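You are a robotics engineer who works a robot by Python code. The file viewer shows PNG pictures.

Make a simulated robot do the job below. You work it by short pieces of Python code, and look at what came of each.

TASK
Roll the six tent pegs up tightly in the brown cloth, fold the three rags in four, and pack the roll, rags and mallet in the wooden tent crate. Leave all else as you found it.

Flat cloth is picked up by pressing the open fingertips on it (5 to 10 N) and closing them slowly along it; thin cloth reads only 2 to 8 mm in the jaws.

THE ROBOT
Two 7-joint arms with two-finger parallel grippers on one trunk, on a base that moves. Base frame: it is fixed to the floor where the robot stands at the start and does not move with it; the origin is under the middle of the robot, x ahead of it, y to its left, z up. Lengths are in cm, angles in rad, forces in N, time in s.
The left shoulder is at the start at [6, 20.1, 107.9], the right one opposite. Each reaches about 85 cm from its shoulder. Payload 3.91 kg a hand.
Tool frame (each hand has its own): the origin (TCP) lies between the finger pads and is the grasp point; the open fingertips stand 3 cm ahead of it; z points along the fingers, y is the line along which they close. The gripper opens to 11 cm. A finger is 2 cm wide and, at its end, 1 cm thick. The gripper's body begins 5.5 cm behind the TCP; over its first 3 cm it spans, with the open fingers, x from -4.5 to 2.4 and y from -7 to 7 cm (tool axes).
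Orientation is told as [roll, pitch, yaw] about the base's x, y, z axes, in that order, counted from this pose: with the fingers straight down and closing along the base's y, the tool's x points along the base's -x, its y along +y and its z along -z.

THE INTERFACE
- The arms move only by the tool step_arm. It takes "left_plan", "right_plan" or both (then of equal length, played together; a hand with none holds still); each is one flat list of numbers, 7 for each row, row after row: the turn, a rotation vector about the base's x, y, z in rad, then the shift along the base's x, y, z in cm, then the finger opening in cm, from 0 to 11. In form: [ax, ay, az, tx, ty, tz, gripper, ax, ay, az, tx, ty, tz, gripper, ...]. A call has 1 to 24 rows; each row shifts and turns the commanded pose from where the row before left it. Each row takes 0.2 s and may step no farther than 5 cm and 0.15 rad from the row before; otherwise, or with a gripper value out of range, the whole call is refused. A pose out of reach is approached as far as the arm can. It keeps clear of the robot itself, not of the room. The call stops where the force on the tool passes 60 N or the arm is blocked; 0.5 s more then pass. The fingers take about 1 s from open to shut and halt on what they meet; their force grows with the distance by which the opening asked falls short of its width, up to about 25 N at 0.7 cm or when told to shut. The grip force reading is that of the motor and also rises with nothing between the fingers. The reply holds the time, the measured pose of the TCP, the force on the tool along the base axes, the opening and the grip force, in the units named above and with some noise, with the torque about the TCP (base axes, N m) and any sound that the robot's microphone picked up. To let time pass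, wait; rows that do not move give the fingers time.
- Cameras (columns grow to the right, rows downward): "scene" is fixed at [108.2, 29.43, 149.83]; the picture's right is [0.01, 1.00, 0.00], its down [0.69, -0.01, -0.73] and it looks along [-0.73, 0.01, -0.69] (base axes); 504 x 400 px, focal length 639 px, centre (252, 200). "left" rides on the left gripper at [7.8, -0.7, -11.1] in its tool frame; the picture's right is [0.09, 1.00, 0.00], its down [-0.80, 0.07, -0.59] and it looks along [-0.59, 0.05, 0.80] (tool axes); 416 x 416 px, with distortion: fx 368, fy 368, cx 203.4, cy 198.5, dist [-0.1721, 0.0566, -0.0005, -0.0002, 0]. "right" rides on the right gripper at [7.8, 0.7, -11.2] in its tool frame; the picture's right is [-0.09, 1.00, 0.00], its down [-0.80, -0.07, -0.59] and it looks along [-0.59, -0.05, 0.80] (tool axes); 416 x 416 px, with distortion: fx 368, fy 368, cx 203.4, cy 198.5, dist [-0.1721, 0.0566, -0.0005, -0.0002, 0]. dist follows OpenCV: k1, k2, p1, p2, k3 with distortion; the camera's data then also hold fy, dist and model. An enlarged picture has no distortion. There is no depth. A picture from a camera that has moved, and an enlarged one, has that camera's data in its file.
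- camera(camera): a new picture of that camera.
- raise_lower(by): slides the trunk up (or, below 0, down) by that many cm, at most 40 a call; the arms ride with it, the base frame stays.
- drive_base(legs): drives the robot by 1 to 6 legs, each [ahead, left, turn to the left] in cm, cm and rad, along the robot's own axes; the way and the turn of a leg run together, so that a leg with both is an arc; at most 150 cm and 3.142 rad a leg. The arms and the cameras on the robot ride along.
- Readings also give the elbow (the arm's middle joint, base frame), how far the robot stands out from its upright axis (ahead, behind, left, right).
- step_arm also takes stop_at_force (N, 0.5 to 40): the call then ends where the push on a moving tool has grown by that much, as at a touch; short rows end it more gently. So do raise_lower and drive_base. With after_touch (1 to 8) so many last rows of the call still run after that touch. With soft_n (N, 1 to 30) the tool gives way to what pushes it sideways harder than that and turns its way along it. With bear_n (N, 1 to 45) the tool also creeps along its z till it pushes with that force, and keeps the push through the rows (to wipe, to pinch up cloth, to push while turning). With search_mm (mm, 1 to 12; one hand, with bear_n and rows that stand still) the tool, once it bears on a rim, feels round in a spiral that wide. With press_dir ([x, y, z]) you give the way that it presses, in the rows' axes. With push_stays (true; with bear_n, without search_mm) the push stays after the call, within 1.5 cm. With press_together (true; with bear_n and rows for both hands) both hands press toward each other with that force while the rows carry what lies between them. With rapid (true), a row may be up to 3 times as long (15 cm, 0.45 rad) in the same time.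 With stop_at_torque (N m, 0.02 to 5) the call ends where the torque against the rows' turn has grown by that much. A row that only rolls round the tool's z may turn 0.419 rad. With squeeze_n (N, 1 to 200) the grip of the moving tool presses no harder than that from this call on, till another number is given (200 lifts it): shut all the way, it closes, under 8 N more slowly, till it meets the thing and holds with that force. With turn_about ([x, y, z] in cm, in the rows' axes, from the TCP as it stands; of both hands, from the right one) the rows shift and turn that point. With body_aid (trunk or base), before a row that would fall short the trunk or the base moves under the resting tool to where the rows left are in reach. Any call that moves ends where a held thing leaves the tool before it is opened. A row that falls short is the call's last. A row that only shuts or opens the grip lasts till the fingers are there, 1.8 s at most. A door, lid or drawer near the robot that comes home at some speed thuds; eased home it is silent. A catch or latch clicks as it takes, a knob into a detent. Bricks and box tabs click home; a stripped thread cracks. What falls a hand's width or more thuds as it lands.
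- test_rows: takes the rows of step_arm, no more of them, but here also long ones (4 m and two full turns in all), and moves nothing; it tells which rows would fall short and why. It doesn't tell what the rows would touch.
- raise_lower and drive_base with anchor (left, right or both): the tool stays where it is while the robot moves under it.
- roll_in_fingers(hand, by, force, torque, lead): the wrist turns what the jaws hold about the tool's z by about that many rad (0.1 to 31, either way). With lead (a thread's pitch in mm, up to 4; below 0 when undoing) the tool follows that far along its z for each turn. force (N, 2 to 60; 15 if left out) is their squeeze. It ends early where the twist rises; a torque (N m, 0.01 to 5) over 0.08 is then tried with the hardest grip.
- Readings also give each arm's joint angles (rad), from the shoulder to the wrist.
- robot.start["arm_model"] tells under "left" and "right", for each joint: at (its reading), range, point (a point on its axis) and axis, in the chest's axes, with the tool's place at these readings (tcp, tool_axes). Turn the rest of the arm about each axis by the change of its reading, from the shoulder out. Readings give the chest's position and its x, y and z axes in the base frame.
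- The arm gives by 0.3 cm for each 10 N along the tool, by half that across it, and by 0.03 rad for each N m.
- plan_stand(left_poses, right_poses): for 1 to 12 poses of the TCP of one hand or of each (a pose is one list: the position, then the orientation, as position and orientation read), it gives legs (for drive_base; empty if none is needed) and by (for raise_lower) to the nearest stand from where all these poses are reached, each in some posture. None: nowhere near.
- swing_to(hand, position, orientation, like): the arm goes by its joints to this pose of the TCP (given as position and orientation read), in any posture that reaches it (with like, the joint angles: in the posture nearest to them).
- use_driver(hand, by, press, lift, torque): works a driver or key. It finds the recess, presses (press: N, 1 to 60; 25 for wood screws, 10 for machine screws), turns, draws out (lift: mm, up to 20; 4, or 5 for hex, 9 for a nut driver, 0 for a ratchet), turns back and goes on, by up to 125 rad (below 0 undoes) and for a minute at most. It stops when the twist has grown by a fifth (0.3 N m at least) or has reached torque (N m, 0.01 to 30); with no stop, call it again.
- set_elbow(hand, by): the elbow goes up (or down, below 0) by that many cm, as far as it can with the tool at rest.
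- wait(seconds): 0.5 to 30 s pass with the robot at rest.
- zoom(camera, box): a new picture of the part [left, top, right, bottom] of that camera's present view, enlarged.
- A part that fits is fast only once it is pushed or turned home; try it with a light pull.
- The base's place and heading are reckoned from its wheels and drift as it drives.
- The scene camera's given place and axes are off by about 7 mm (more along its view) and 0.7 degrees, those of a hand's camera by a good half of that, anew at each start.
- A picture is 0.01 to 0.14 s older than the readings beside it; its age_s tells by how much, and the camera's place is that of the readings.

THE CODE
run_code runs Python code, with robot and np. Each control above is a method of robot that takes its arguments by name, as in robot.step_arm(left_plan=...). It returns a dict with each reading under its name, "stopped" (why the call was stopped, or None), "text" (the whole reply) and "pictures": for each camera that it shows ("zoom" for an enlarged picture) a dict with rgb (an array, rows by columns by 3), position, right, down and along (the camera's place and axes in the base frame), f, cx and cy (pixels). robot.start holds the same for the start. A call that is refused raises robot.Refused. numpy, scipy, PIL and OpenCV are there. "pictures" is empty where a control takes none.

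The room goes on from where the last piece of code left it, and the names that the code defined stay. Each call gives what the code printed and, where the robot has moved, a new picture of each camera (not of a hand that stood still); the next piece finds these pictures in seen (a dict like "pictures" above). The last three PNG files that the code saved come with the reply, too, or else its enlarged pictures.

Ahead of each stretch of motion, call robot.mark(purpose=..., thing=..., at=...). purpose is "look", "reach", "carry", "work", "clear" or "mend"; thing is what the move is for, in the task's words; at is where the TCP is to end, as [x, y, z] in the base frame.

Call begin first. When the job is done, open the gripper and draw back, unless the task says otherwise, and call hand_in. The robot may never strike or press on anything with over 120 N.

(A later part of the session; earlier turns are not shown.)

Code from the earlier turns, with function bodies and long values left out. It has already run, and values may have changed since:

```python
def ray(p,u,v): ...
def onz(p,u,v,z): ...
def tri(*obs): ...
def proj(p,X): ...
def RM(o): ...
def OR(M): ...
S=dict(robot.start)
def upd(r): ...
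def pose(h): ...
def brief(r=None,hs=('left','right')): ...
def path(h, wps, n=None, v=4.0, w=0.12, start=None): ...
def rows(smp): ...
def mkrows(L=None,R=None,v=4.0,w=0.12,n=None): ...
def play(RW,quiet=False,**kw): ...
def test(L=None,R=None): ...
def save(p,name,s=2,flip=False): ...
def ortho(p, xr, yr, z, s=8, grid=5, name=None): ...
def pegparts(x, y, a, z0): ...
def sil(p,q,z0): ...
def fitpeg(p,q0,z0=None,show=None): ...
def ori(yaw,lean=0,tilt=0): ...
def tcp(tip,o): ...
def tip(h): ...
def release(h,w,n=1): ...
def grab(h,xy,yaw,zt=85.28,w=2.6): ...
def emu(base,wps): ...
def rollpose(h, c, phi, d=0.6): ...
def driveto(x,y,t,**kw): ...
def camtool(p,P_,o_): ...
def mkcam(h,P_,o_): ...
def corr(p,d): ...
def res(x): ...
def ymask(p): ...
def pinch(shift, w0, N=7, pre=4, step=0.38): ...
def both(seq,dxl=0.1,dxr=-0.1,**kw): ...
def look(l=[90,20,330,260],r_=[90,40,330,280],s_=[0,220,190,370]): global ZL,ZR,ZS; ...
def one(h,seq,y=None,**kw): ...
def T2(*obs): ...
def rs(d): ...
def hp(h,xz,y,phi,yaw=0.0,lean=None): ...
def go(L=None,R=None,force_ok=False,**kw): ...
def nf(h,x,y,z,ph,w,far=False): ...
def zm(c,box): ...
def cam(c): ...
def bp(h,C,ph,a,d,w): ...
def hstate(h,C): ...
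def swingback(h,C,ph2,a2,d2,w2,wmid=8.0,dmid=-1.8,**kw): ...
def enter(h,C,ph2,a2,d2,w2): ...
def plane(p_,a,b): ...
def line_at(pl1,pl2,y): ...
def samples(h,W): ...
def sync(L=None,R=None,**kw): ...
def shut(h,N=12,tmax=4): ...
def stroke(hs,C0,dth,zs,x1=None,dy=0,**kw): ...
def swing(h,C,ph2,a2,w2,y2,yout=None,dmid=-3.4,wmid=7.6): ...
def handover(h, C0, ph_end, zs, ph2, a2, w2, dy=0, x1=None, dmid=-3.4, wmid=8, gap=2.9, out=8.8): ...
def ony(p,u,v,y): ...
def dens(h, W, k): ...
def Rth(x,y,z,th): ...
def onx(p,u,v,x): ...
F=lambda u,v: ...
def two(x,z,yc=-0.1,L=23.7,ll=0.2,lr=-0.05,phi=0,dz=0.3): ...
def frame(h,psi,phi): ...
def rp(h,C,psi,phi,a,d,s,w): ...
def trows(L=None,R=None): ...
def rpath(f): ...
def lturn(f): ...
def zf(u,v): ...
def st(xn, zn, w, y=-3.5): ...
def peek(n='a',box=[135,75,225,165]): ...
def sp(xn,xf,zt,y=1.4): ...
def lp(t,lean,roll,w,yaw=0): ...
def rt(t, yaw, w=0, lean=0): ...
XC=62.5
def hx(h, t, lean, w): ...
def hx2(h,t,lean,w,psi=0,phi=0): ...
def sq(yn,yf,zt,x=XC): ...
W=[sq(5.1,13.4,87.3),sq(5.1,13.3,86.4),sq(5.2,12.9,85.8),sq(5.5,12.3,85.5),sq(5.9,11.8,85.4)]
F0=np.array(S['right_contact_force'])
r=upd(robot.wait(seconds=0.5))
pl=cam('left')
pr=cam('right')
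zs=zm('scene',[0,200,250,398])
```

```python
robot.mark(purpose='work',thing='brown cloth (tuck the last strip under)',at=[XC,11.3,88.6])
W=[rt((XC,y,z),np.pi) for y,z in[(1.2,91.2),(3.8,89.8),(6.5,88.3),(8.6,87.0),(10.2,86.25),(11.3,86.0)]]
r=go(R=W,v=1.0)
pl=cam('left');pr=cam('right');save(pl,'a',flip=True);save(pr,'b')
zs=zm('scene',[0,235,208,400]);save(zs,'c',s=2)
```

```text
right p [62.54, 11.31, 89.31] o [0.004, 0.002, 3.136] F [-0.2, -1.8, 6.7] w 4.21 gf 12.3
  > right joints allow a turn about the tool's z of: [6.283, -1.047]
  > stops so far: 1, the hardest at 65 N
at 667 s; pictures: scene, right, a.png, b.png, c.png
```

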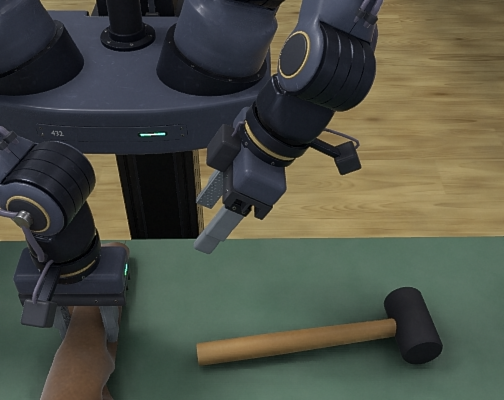

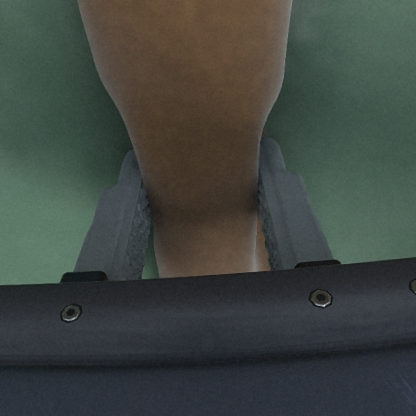

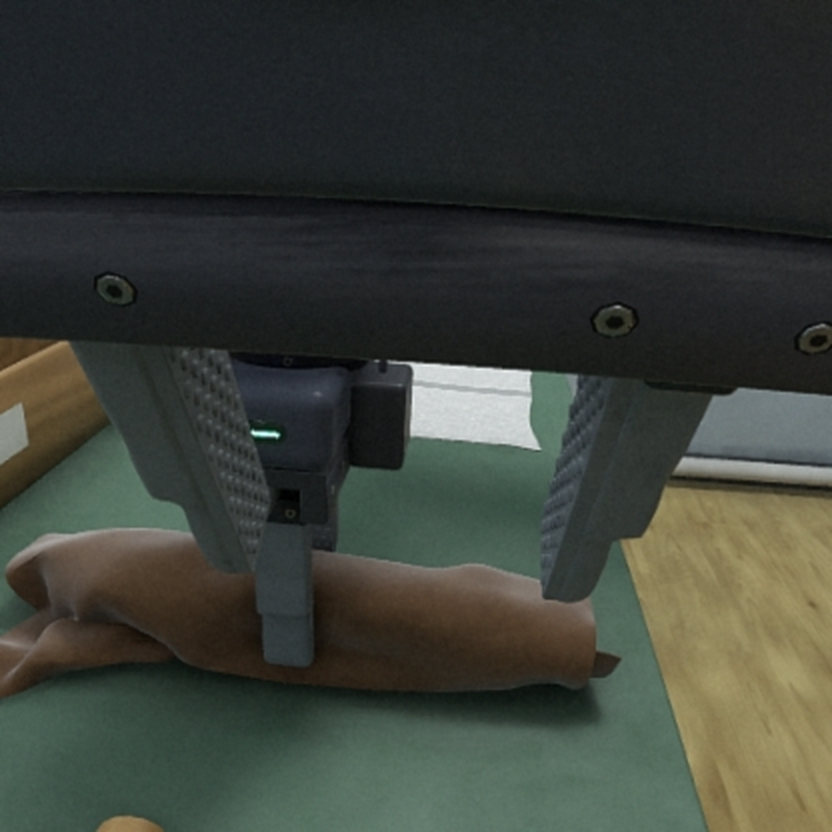

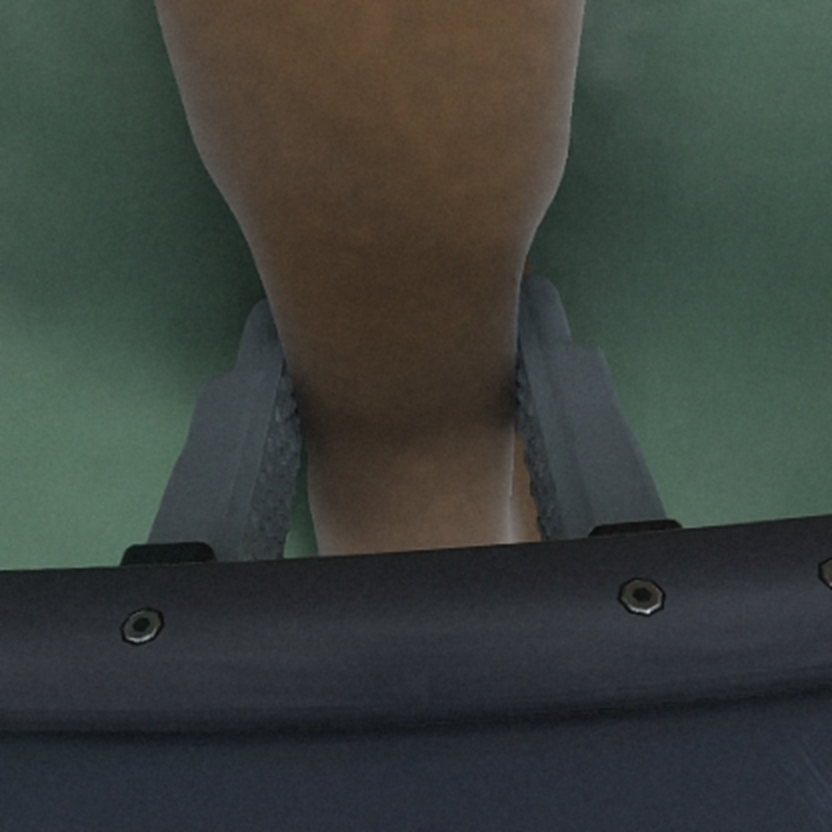

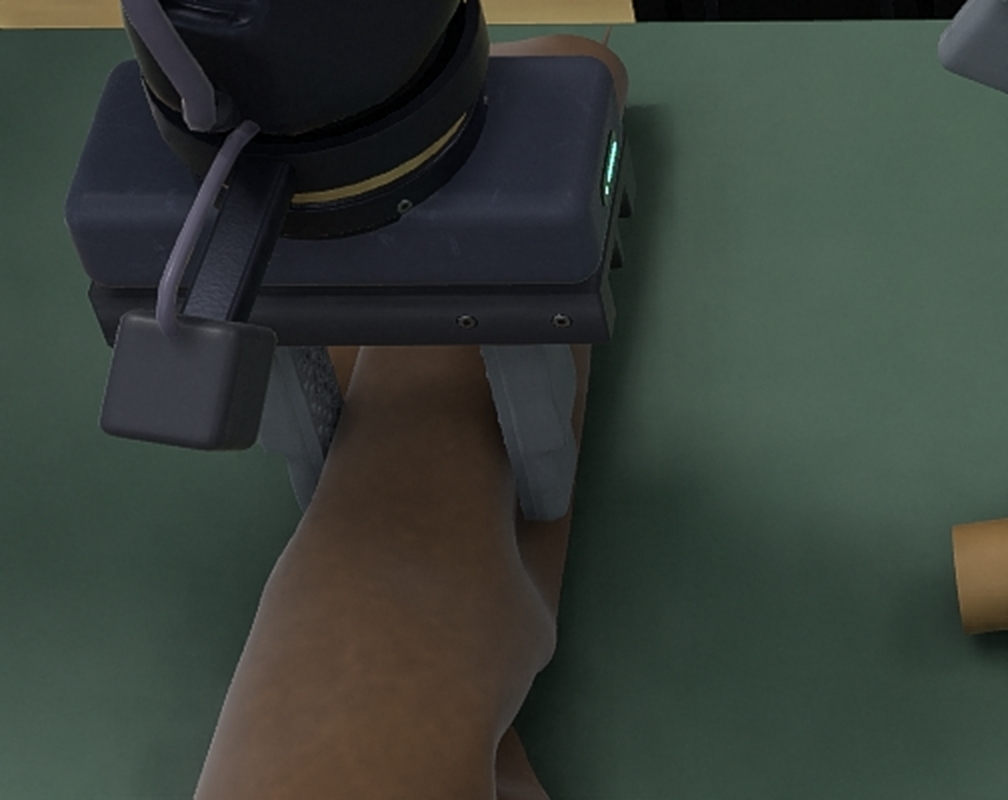

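```python
robot.mark(purpose='clear',thing='roll of tent pegs',at=[69,9,104])
r=play({'right':[[0,0,0,0,0,0.05,4.7],[0,0,0,0,0,0.05,5.2],[0,0,0,0,0,0.1,5.8],[0,0,0,0,0,0.2,6.6],[0,0,0,0,0,0.3,7]]},quiet=True)
r=go(R=[rt((62.6,11.3,91),np.pi,7.2),rt((72,10.5,103),np.pi,9)],v=2.5,squeeze_n=200)
pl=cam('left');pr=cam('right');save(pl,'a',flip=True)
ortho(pr,(44,84),(-2,24),87,s=22,grid=2,name='b')
zs=zm('scene',[0,235,208,400]);save(zs,'c',s=2)
```

```text
right p [71.89, 10.48, 106.0] o [-0.002, 0.0, -3.14] F [-0.2, 0.1, 0.0] w 8.96 gf 0.0
  > right joints allow a turn about the tool's z of: [5.411, -0.698]
  > stops so far: 1, the hardest at 65 N
at 672 s; pictures: scene, right, a.png, b.png, c.png
```

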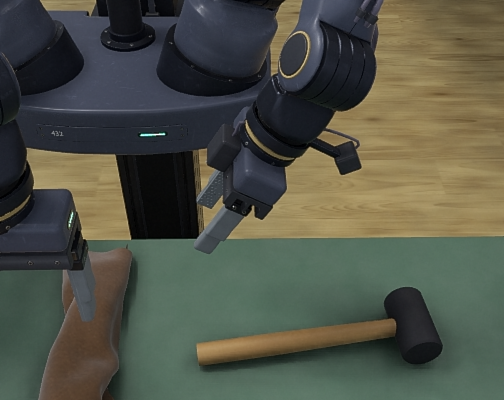

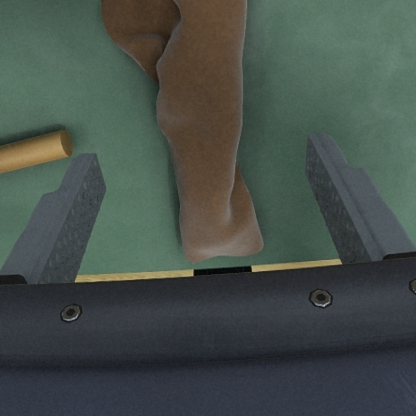

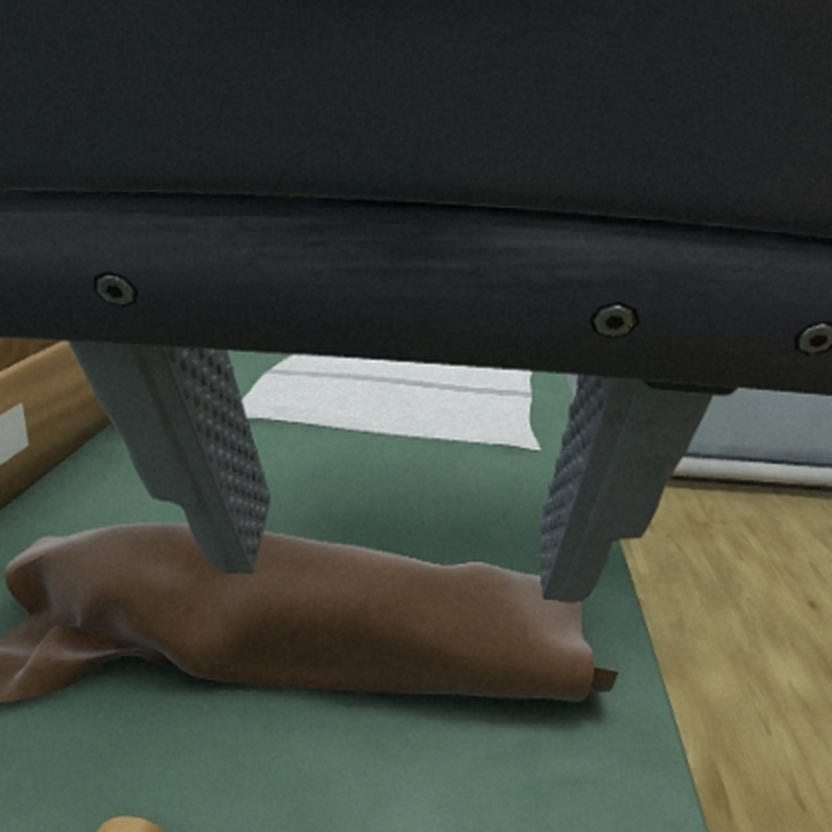

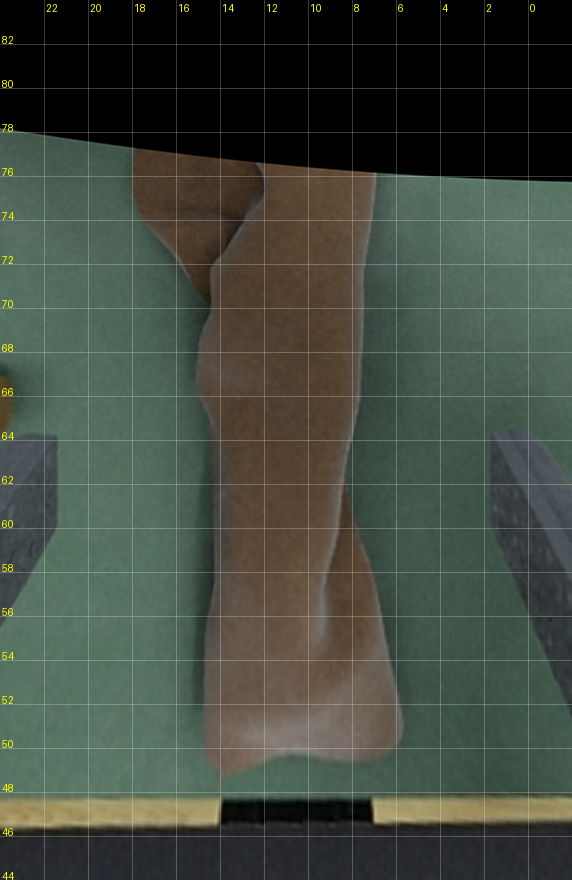

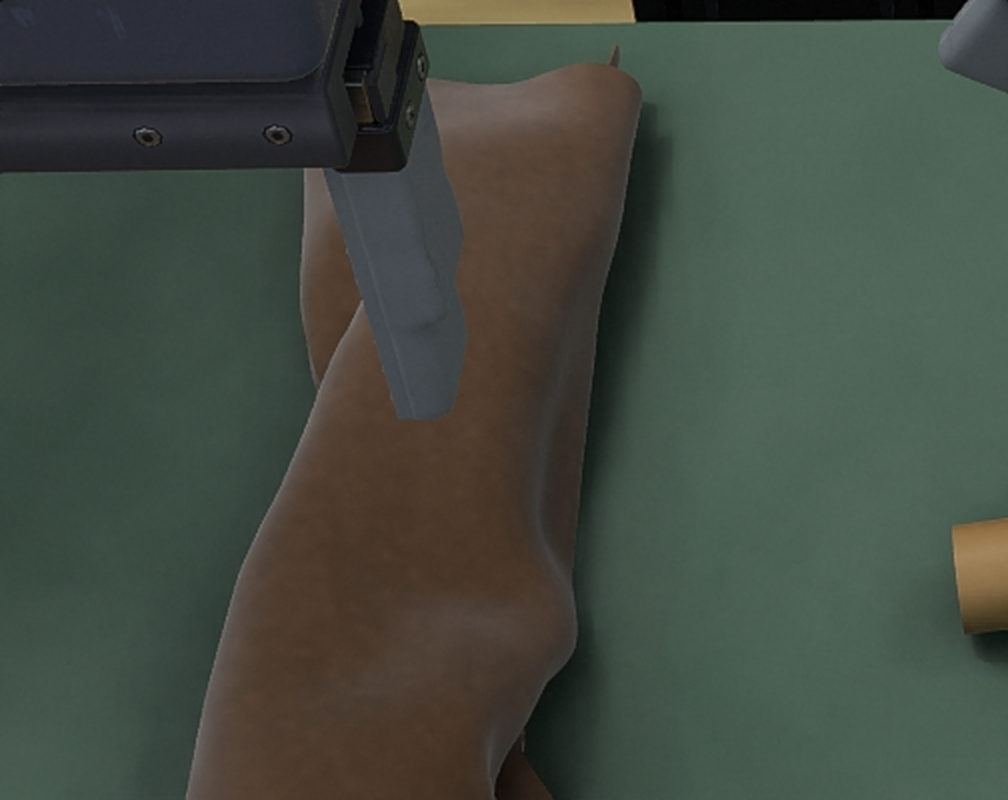

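```python
z1=zm('right',[150,150,290,290]);save(z1,'a')
z2=zm('right',[90,0,260,170]);save(z2,'b')
z3=zm('left',[85,40,215,170]);save(z3,'c',flip=True)
```

```text
at 672 s; pictures: a.png, b.png, c.png
```

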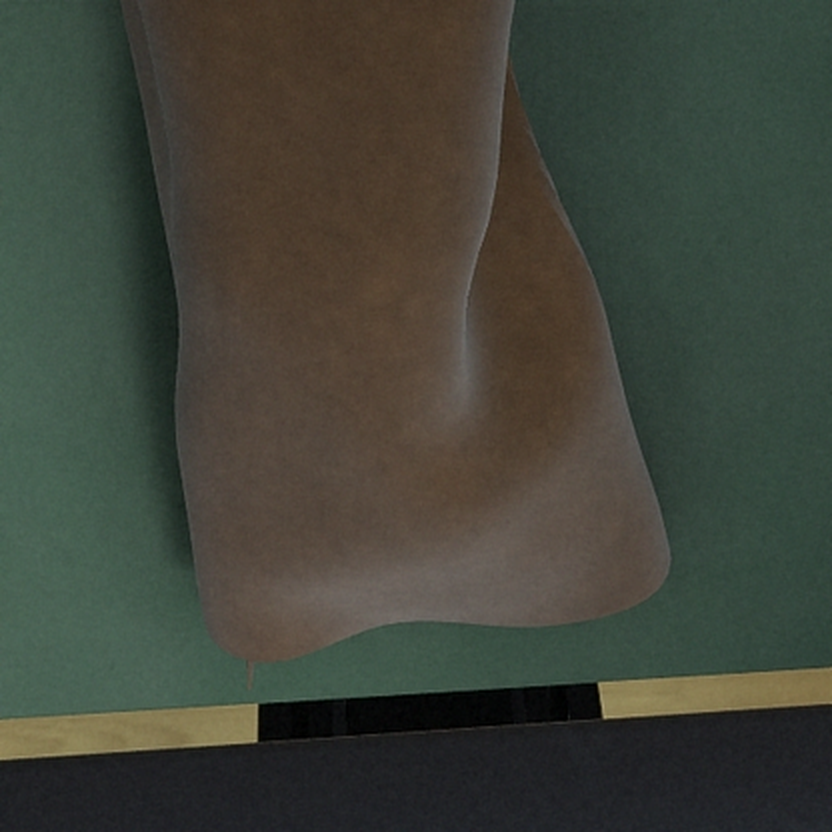

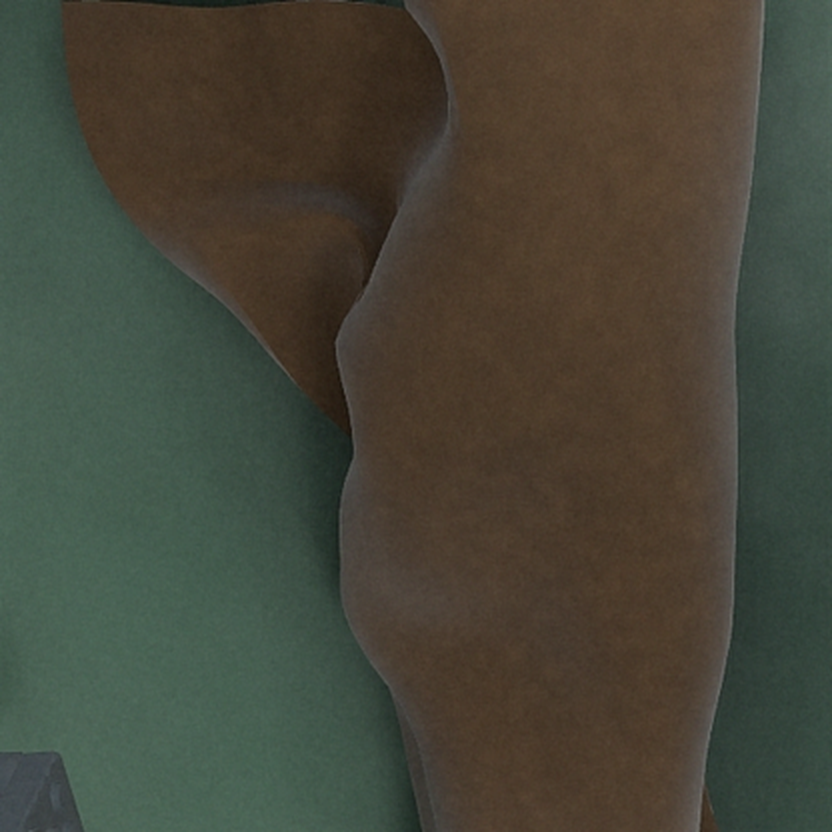

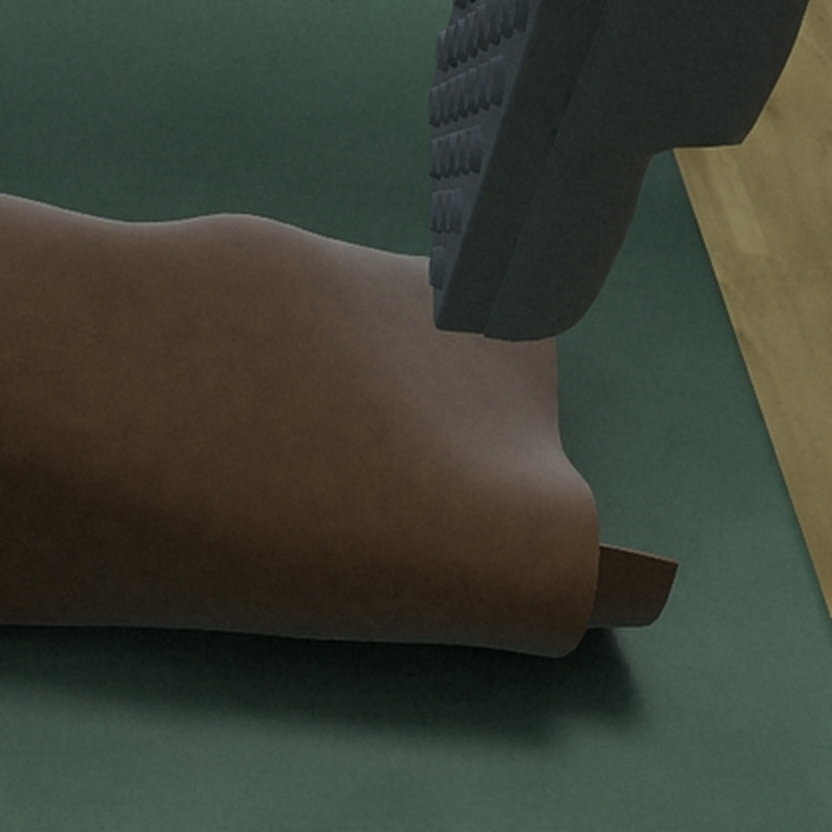

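```python
robot.mark(purpose='reach',thing='white rag',at=[79,-44,106])
r=driveto(22,-44,0)
pl=cam('left');pr=cam('right')
ortho(pr,(44,90),(-80,-8),85.15,s=12,grid=5,name='a');ortho(pl,(44,104),(-80,-8),85.15,s=12,grid=5,name='b');save(pl,'c',flip=True)
```

```text
left p [63.18, -25.6, 101.64] o [0.003, -0.548, -1.541] F [-0.1, -0.1, -1.3] w 6.06 gf 0.0
right p [78.56, -41.24, 106.02] o [-0.002, 0.0, -3.112] F [-0.4, -0.2, 0.1] w 8.96 gf 0.0
  > stops so far: 1, the hardest at 65 N
[22.11, -42.51, 0.01]
at 676 s; pictures: scene, right, left, a.png, b.png, c.png
```

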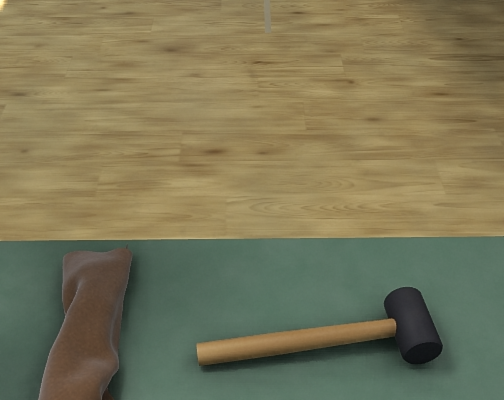

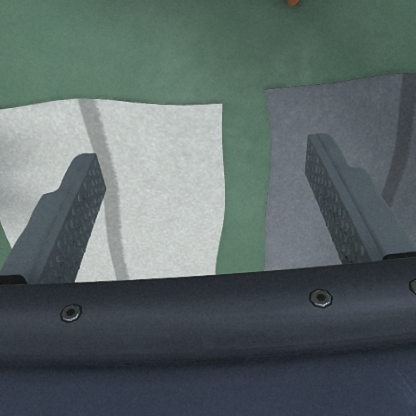

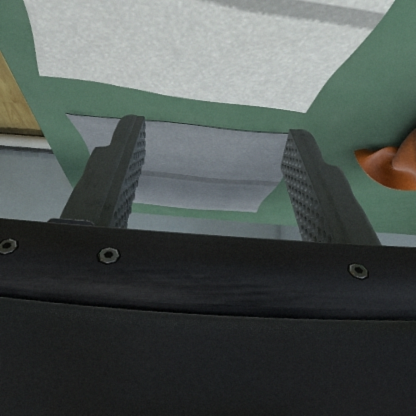

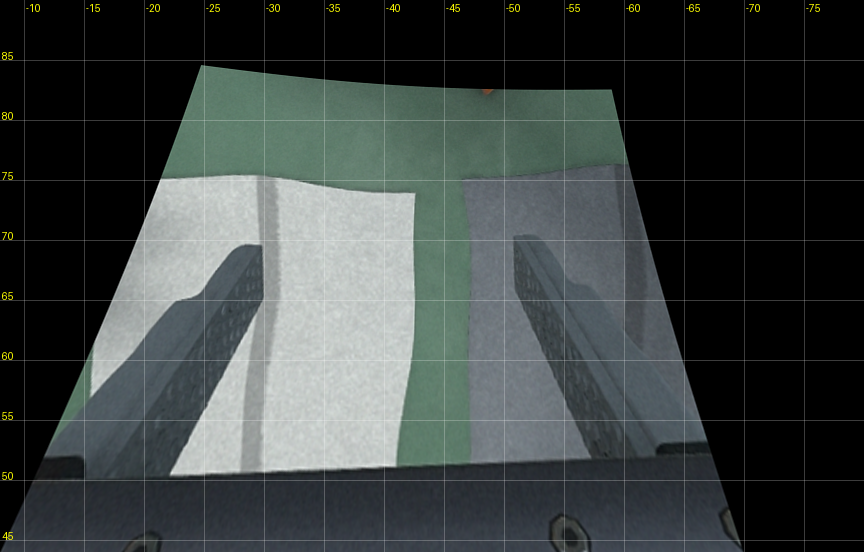

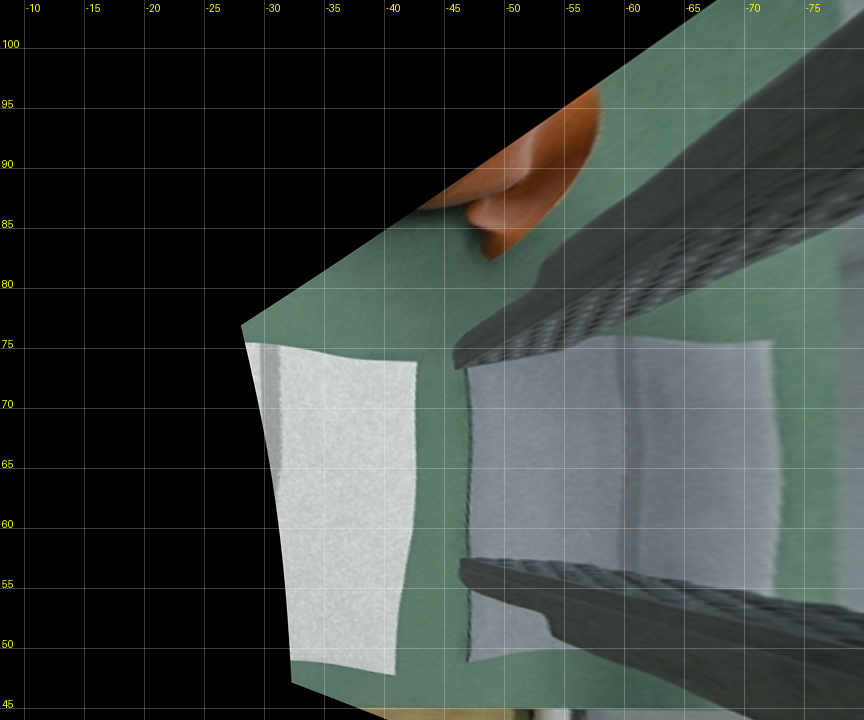

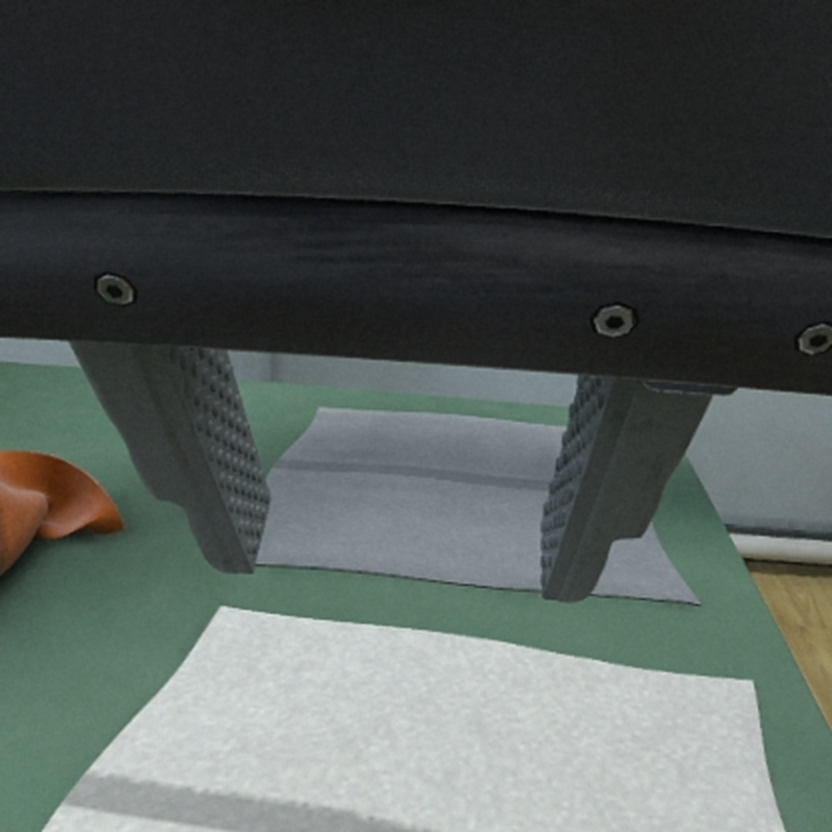

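```python
robot.mark(purpose='reach',thing='white rag',at=[61,-41,100])
WL=[hx('left',(62,-15,98),0,4.0)]
WR=[rt((70,-42,101),2.4,6),hx('right',(61,-42.5,98),0,4.0)]
r=go(WL,WR,v=4,w=0.14)
pl=cam('left');pr=cam('right')
ortho(pl,(44,80),(-46,-10),85.15,s=22,grid=2,name='a');ortho(pr,(44,80),(-52,-16),85.15,s=22,grid=2,name='b')
```

```text
left p [61.98, -15.01, 101.06] o [0.0, 0.004, -1.574] F [0.4, 0.4, 0.2] w 3.97 gf 0.1
right p [60.96, -42.52, 100.99] o [-0.002, 0.002, 1.567] F [0.3, -0.1, 0.0] w 4.03 gf 0.0
  > left joints allow a turn about the tool's z of: [1.745, -5.76]
  > right joints allow a turn about the tool's z of: [4.887, -2.967]
  > stops so far: 1, the hardest at 65 N
at 679 s; pictures: scene, right, left, a.png, b.png
```

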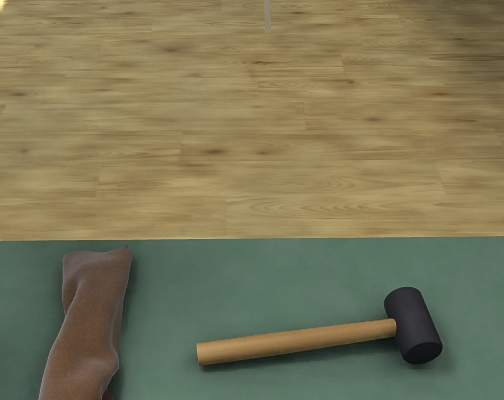

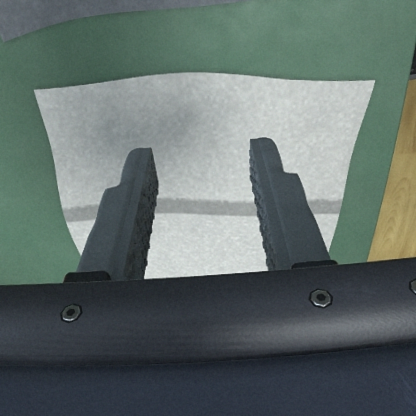

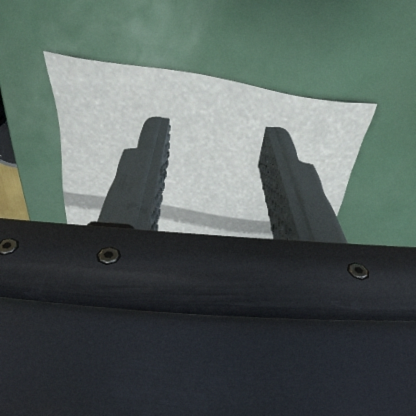

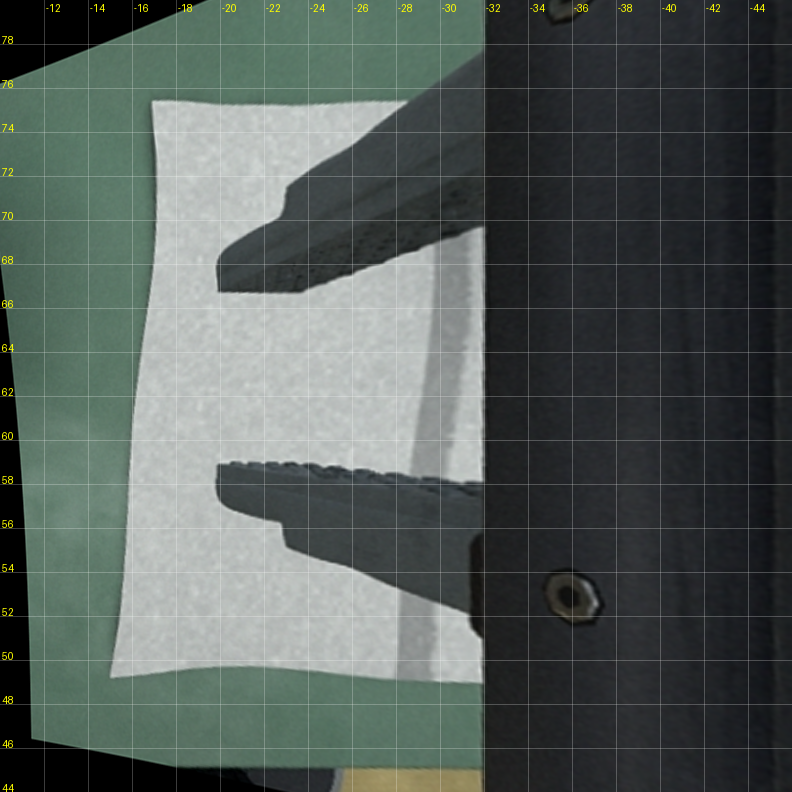

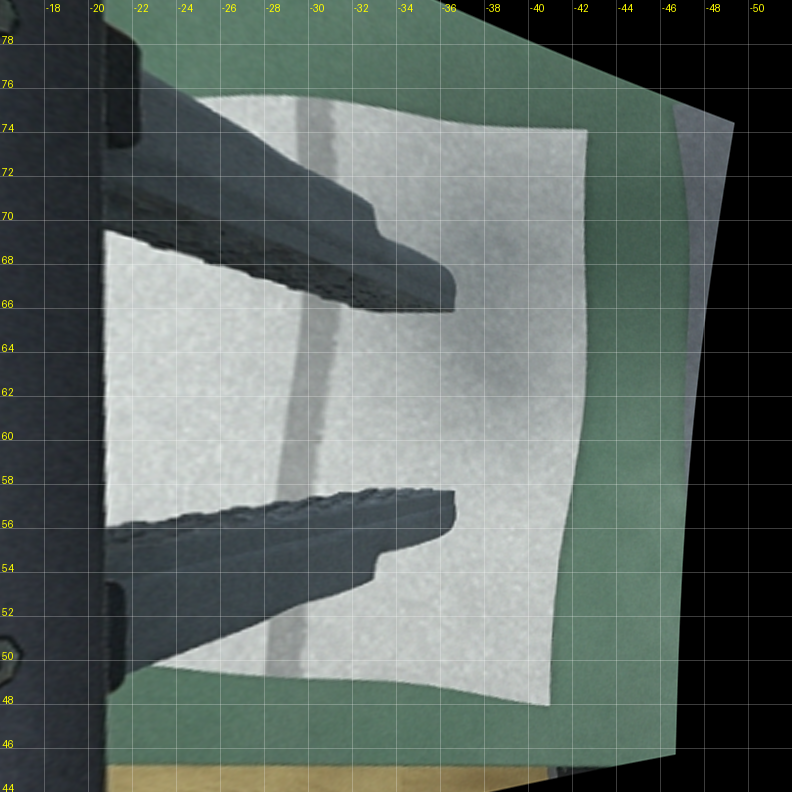

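```python
def pinch2(Lxy,Rxy,psi,w=4.0,N=6,shl=(0,0),shr=(0,0)):
    go([hx2('left',(*Lxy,90),0,w,psi),hx2('left',(*Lxy,85.9),0,w,psi)],[hx2('right',(*Rxy,90),0,w,psi),hx2('right',(*Rxy,85.9),0,w,psi)],v=3,quiet=True,squeeze_n=200)
    go([hx2('left',(*Lxy,85.2),0,w,psi)],[hx2('right',(*Rxy,85.2),0,w,psi)],v=0.4,stop_at_force=3,quiet=True)
    r=pinch({'left':shl,'right':shr},w,N=N,pre=2)
    if min(S['left_grasp_force'],S['right_grasp_force'])<12: r=play({'left':[[0]*7],'right':[[0]*7]},squeeze_n=20)
    return r
Lp=np.array([62.25,-17.5]);Rp=np.array([61.07,-41.1]);psi=-0.055
robot.mark(purpose='reach',thing='white rag',at=[*Rp,88.2])
r=pinch2(Lp,Rp,psi)
pl=cam('left');pr=cam('right');save(pl,'a',flip=True);save(pr,'b',flip=True)
```

```text
left p [62.34, -17.47, 88.16] o [0.004, 0.0, -1.632] F [-0.9, -0.5, 9.0] w 0.29 gf 9.5
right p [61.04, -41.12, 88.16] o [0.0, -0.005, 1.52] F [0.2, 0.9, 4.1] w 0.26 gf 10.1
  > left joints allow a turn about the tool's z of: [2.269, -5.76]
  > right joints allow a turn about the tool's z of: [4.887, -2.967]
  > stops so far: 1, the hardest at 65 N
left p [62.34, -17.47, 88.16] o [0.004, 0.0, -1.632] F [-0.4, -0.3, 7.9] w 0.26 gf 25.5
right p [61.04, -41.1, 88.15] o [-0.002, -0.005, 1.52] F [0.0, -1.1, 7.1] w 0.23 gf 24.7
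  > left joints allow a turn about the tool's z of: [2.269, -5.76]
  > right joints allow a turn about the tool's z of: [4.887, -2.967]
  > stops so far: 1, the hardest at 65 N
at 691 s; pictures: scene, right, left, a.png, b.png
```

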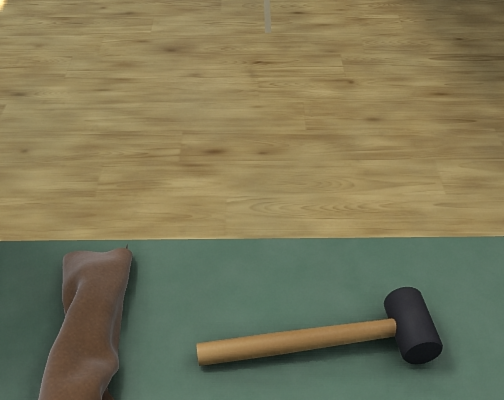

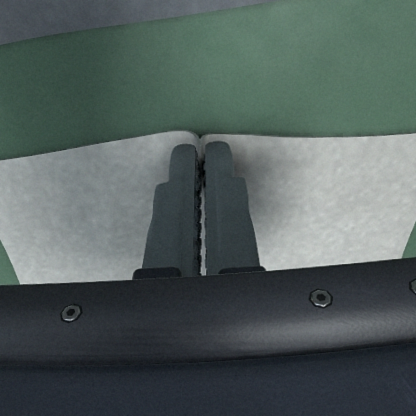

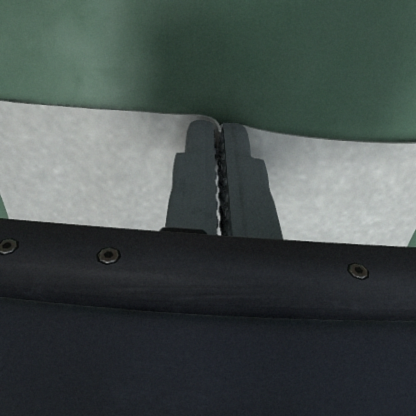

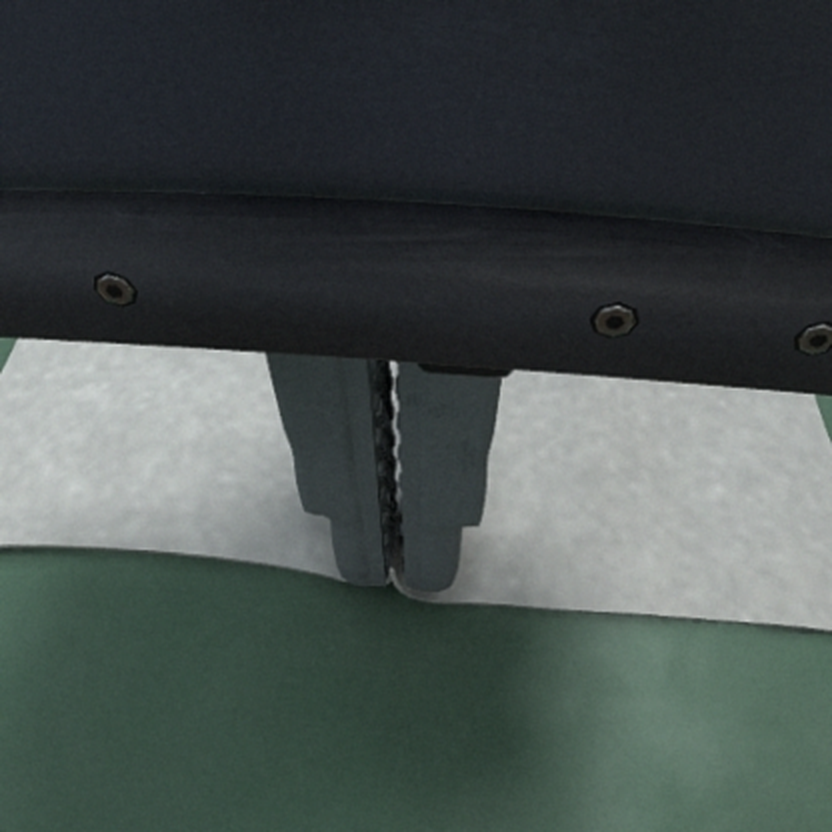

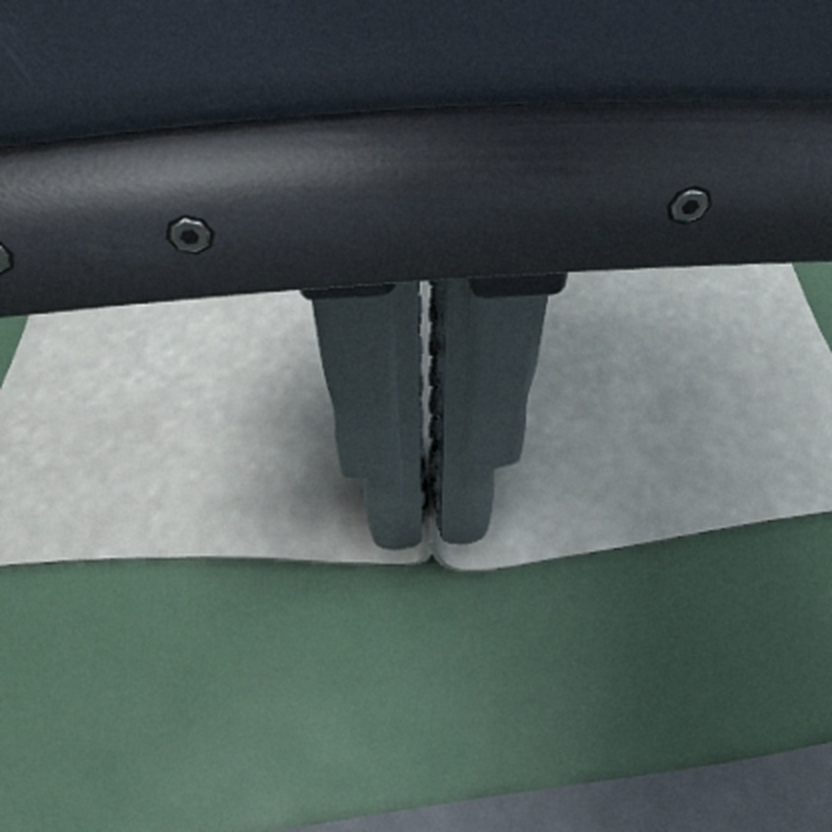

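```python
yL,yR=-17.4,-41.15
def both(x,z,phi,psi=0,yl=None,yr=None,w=0):
    yl=yL if yl is None else yl;yr=yR if yr is None else yr
    d=-psi*(yl-yr)/2
    return hx2('left',(x+d,yl,z),0,w,psi,phi),hx2('right',(x-d,yr,z),0,w,psi,phi)
up=[both(61.5,88,0,-0.05),both(59,95,0,-0.02),both(54.5,99,0)]
down=[both(55,96.8,0.1),both(58.3,93.7,0.3),both(61.8,90.3,0.55),both(64.8,87.6,0.75),both(65.8,86.6,0.8)]
t=test([s[0] for s in up+down],[s[1] for s in up+down])
if 'every row is in reach' in t['text']:
    robot.mark(purpose='work',thing='white rag (first fold)',at=[float(x) for x in down[-1][1][0]])
    r=go([s[0] for s in up],[s[1] for s in up],v=2.2)
    pl=cam('left');pr=cam('right');save(pl,'a',flip=True);save(pr,'b',flip=True)
```

```text
every row is in reach
left p [54.49, -17.43, 101.69] o [-0.012, -0.005, -1.571] F [0.2, -0.6, -0.2] w 0.26 gf 24.3
right p [54.56, -41.22, 101.73] o [-0.002, 0.0, 1.569] F [0.0, 0.5, -0.2] w 0.23 gf 25.0
  > left joints allow a turn about the tool's z of: [1.745, -5.76]
  > right joints allow a turn about the tool's z of: [4.712, -3.142]
  > stops so far: 1, the hardest at 65 N
at 693 s; pictures: scene, right, left, a.png, b.png
```

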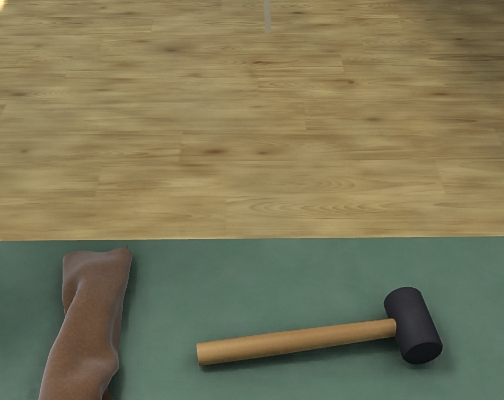

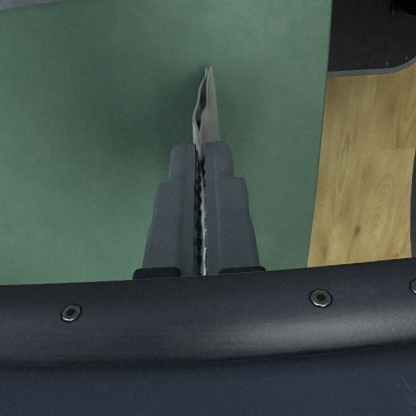

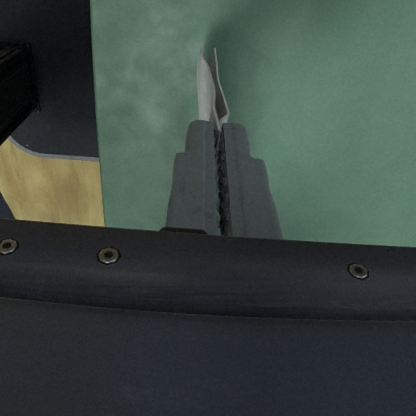

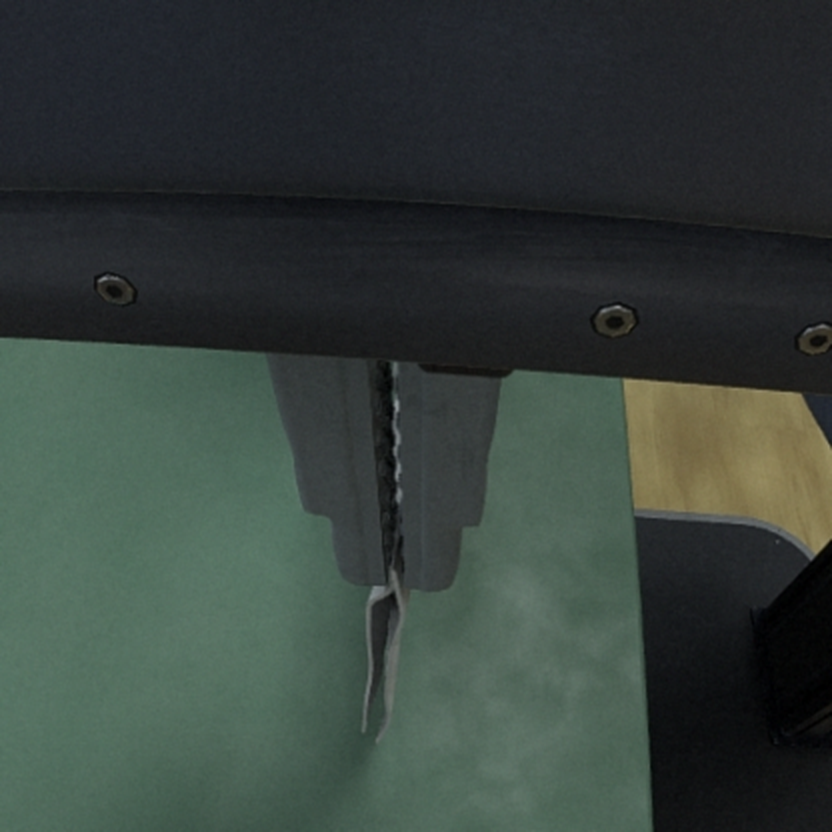

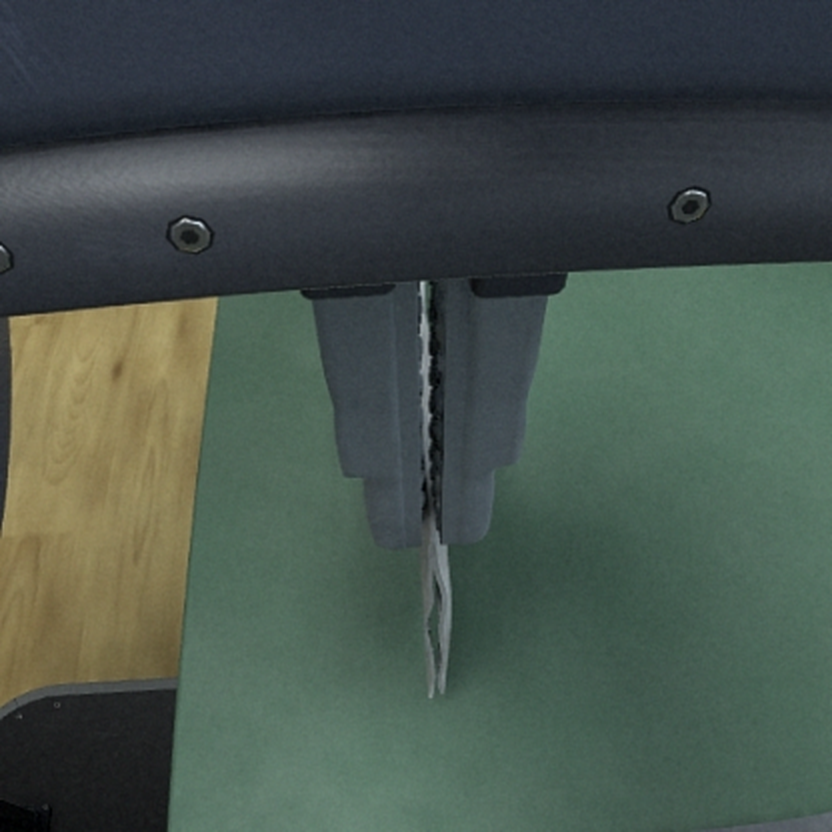

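```python
r=go([s[0] for s in down],[s[1] for s in down],v=1.6)
def letgo(hs,w=1.6,back=3.0):
    RW={}
    for h in hs:
        zt=RM(pose(h)[1])[:,2]
        RW[h]=[[0,0,0,0,0,0.15,w*0.6],[0,0,0,0,0,0.15,w],[0,0,0,0,0,0,w]]+[[0,0,0,*(-zt*back/3),w]]*3
    return play(RW,quiet=True,squeeze_n=200)
robot.mark(purpose='clear',thing='white rag',at=[59,-45,101])
letgo(('left','right'))
WL=[hx2('left',(66,-14,95),0,4,0,0.4),hx('left',(59.5,-13,99),0,5)]
WR=[hx2('right',(66,-42,95),0,4,0,0.4),hx('right',(59.5,-42,99),0,5)]
r=go(WL,WR,v=3.5)
pl=cam('left');pr=cam('right')
ortho(pl,(44,76),(-46,-10),85.3,s=22,grid=2,name='a');ortho(pr,(44,76),(-52,-16),85.3,s=22,grid=2,name='b')
```

```text
left p [67.86, -17.41, 88.73] o [-0.796, 0.009, -1.569] F [-1.7, 0.1, 0.2] w 0.26 gf 25.1
right p [67.93, -41.05, 88.66] o [0.801, 0.004, 1.572] F [0.0, -0.5, 0.1] w 0.23 gf 24.8
  > left joints allow a turn about the tool's z of: [1.745, -5.236]
  > right joints allow a turn about the tool's z of: [4.189, -2.269]
  > stops so far: 1, the hardest at 65 N
left p [59.45, -13.02, 102.03] o [0.003, -0.004, -1.576] F [0.4, 0.4, 0.7] w 5.02 gf 0.0
right p [59.47, -42.01, 101.96] o [-0.004, 0.004, 1.569] F [0.3, 0.2, -0.1] w 5.02 gf 0.1
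  > left joints allow a turn about the tool's z of: [1.745, -5.76]
  > right joints allow a turn about the tool's z of: [4.887, -2.967]
  > stops so far: 1, the hardest at 65 N
at 701 s; pictures: scene, right, left, a.png, b.png
```

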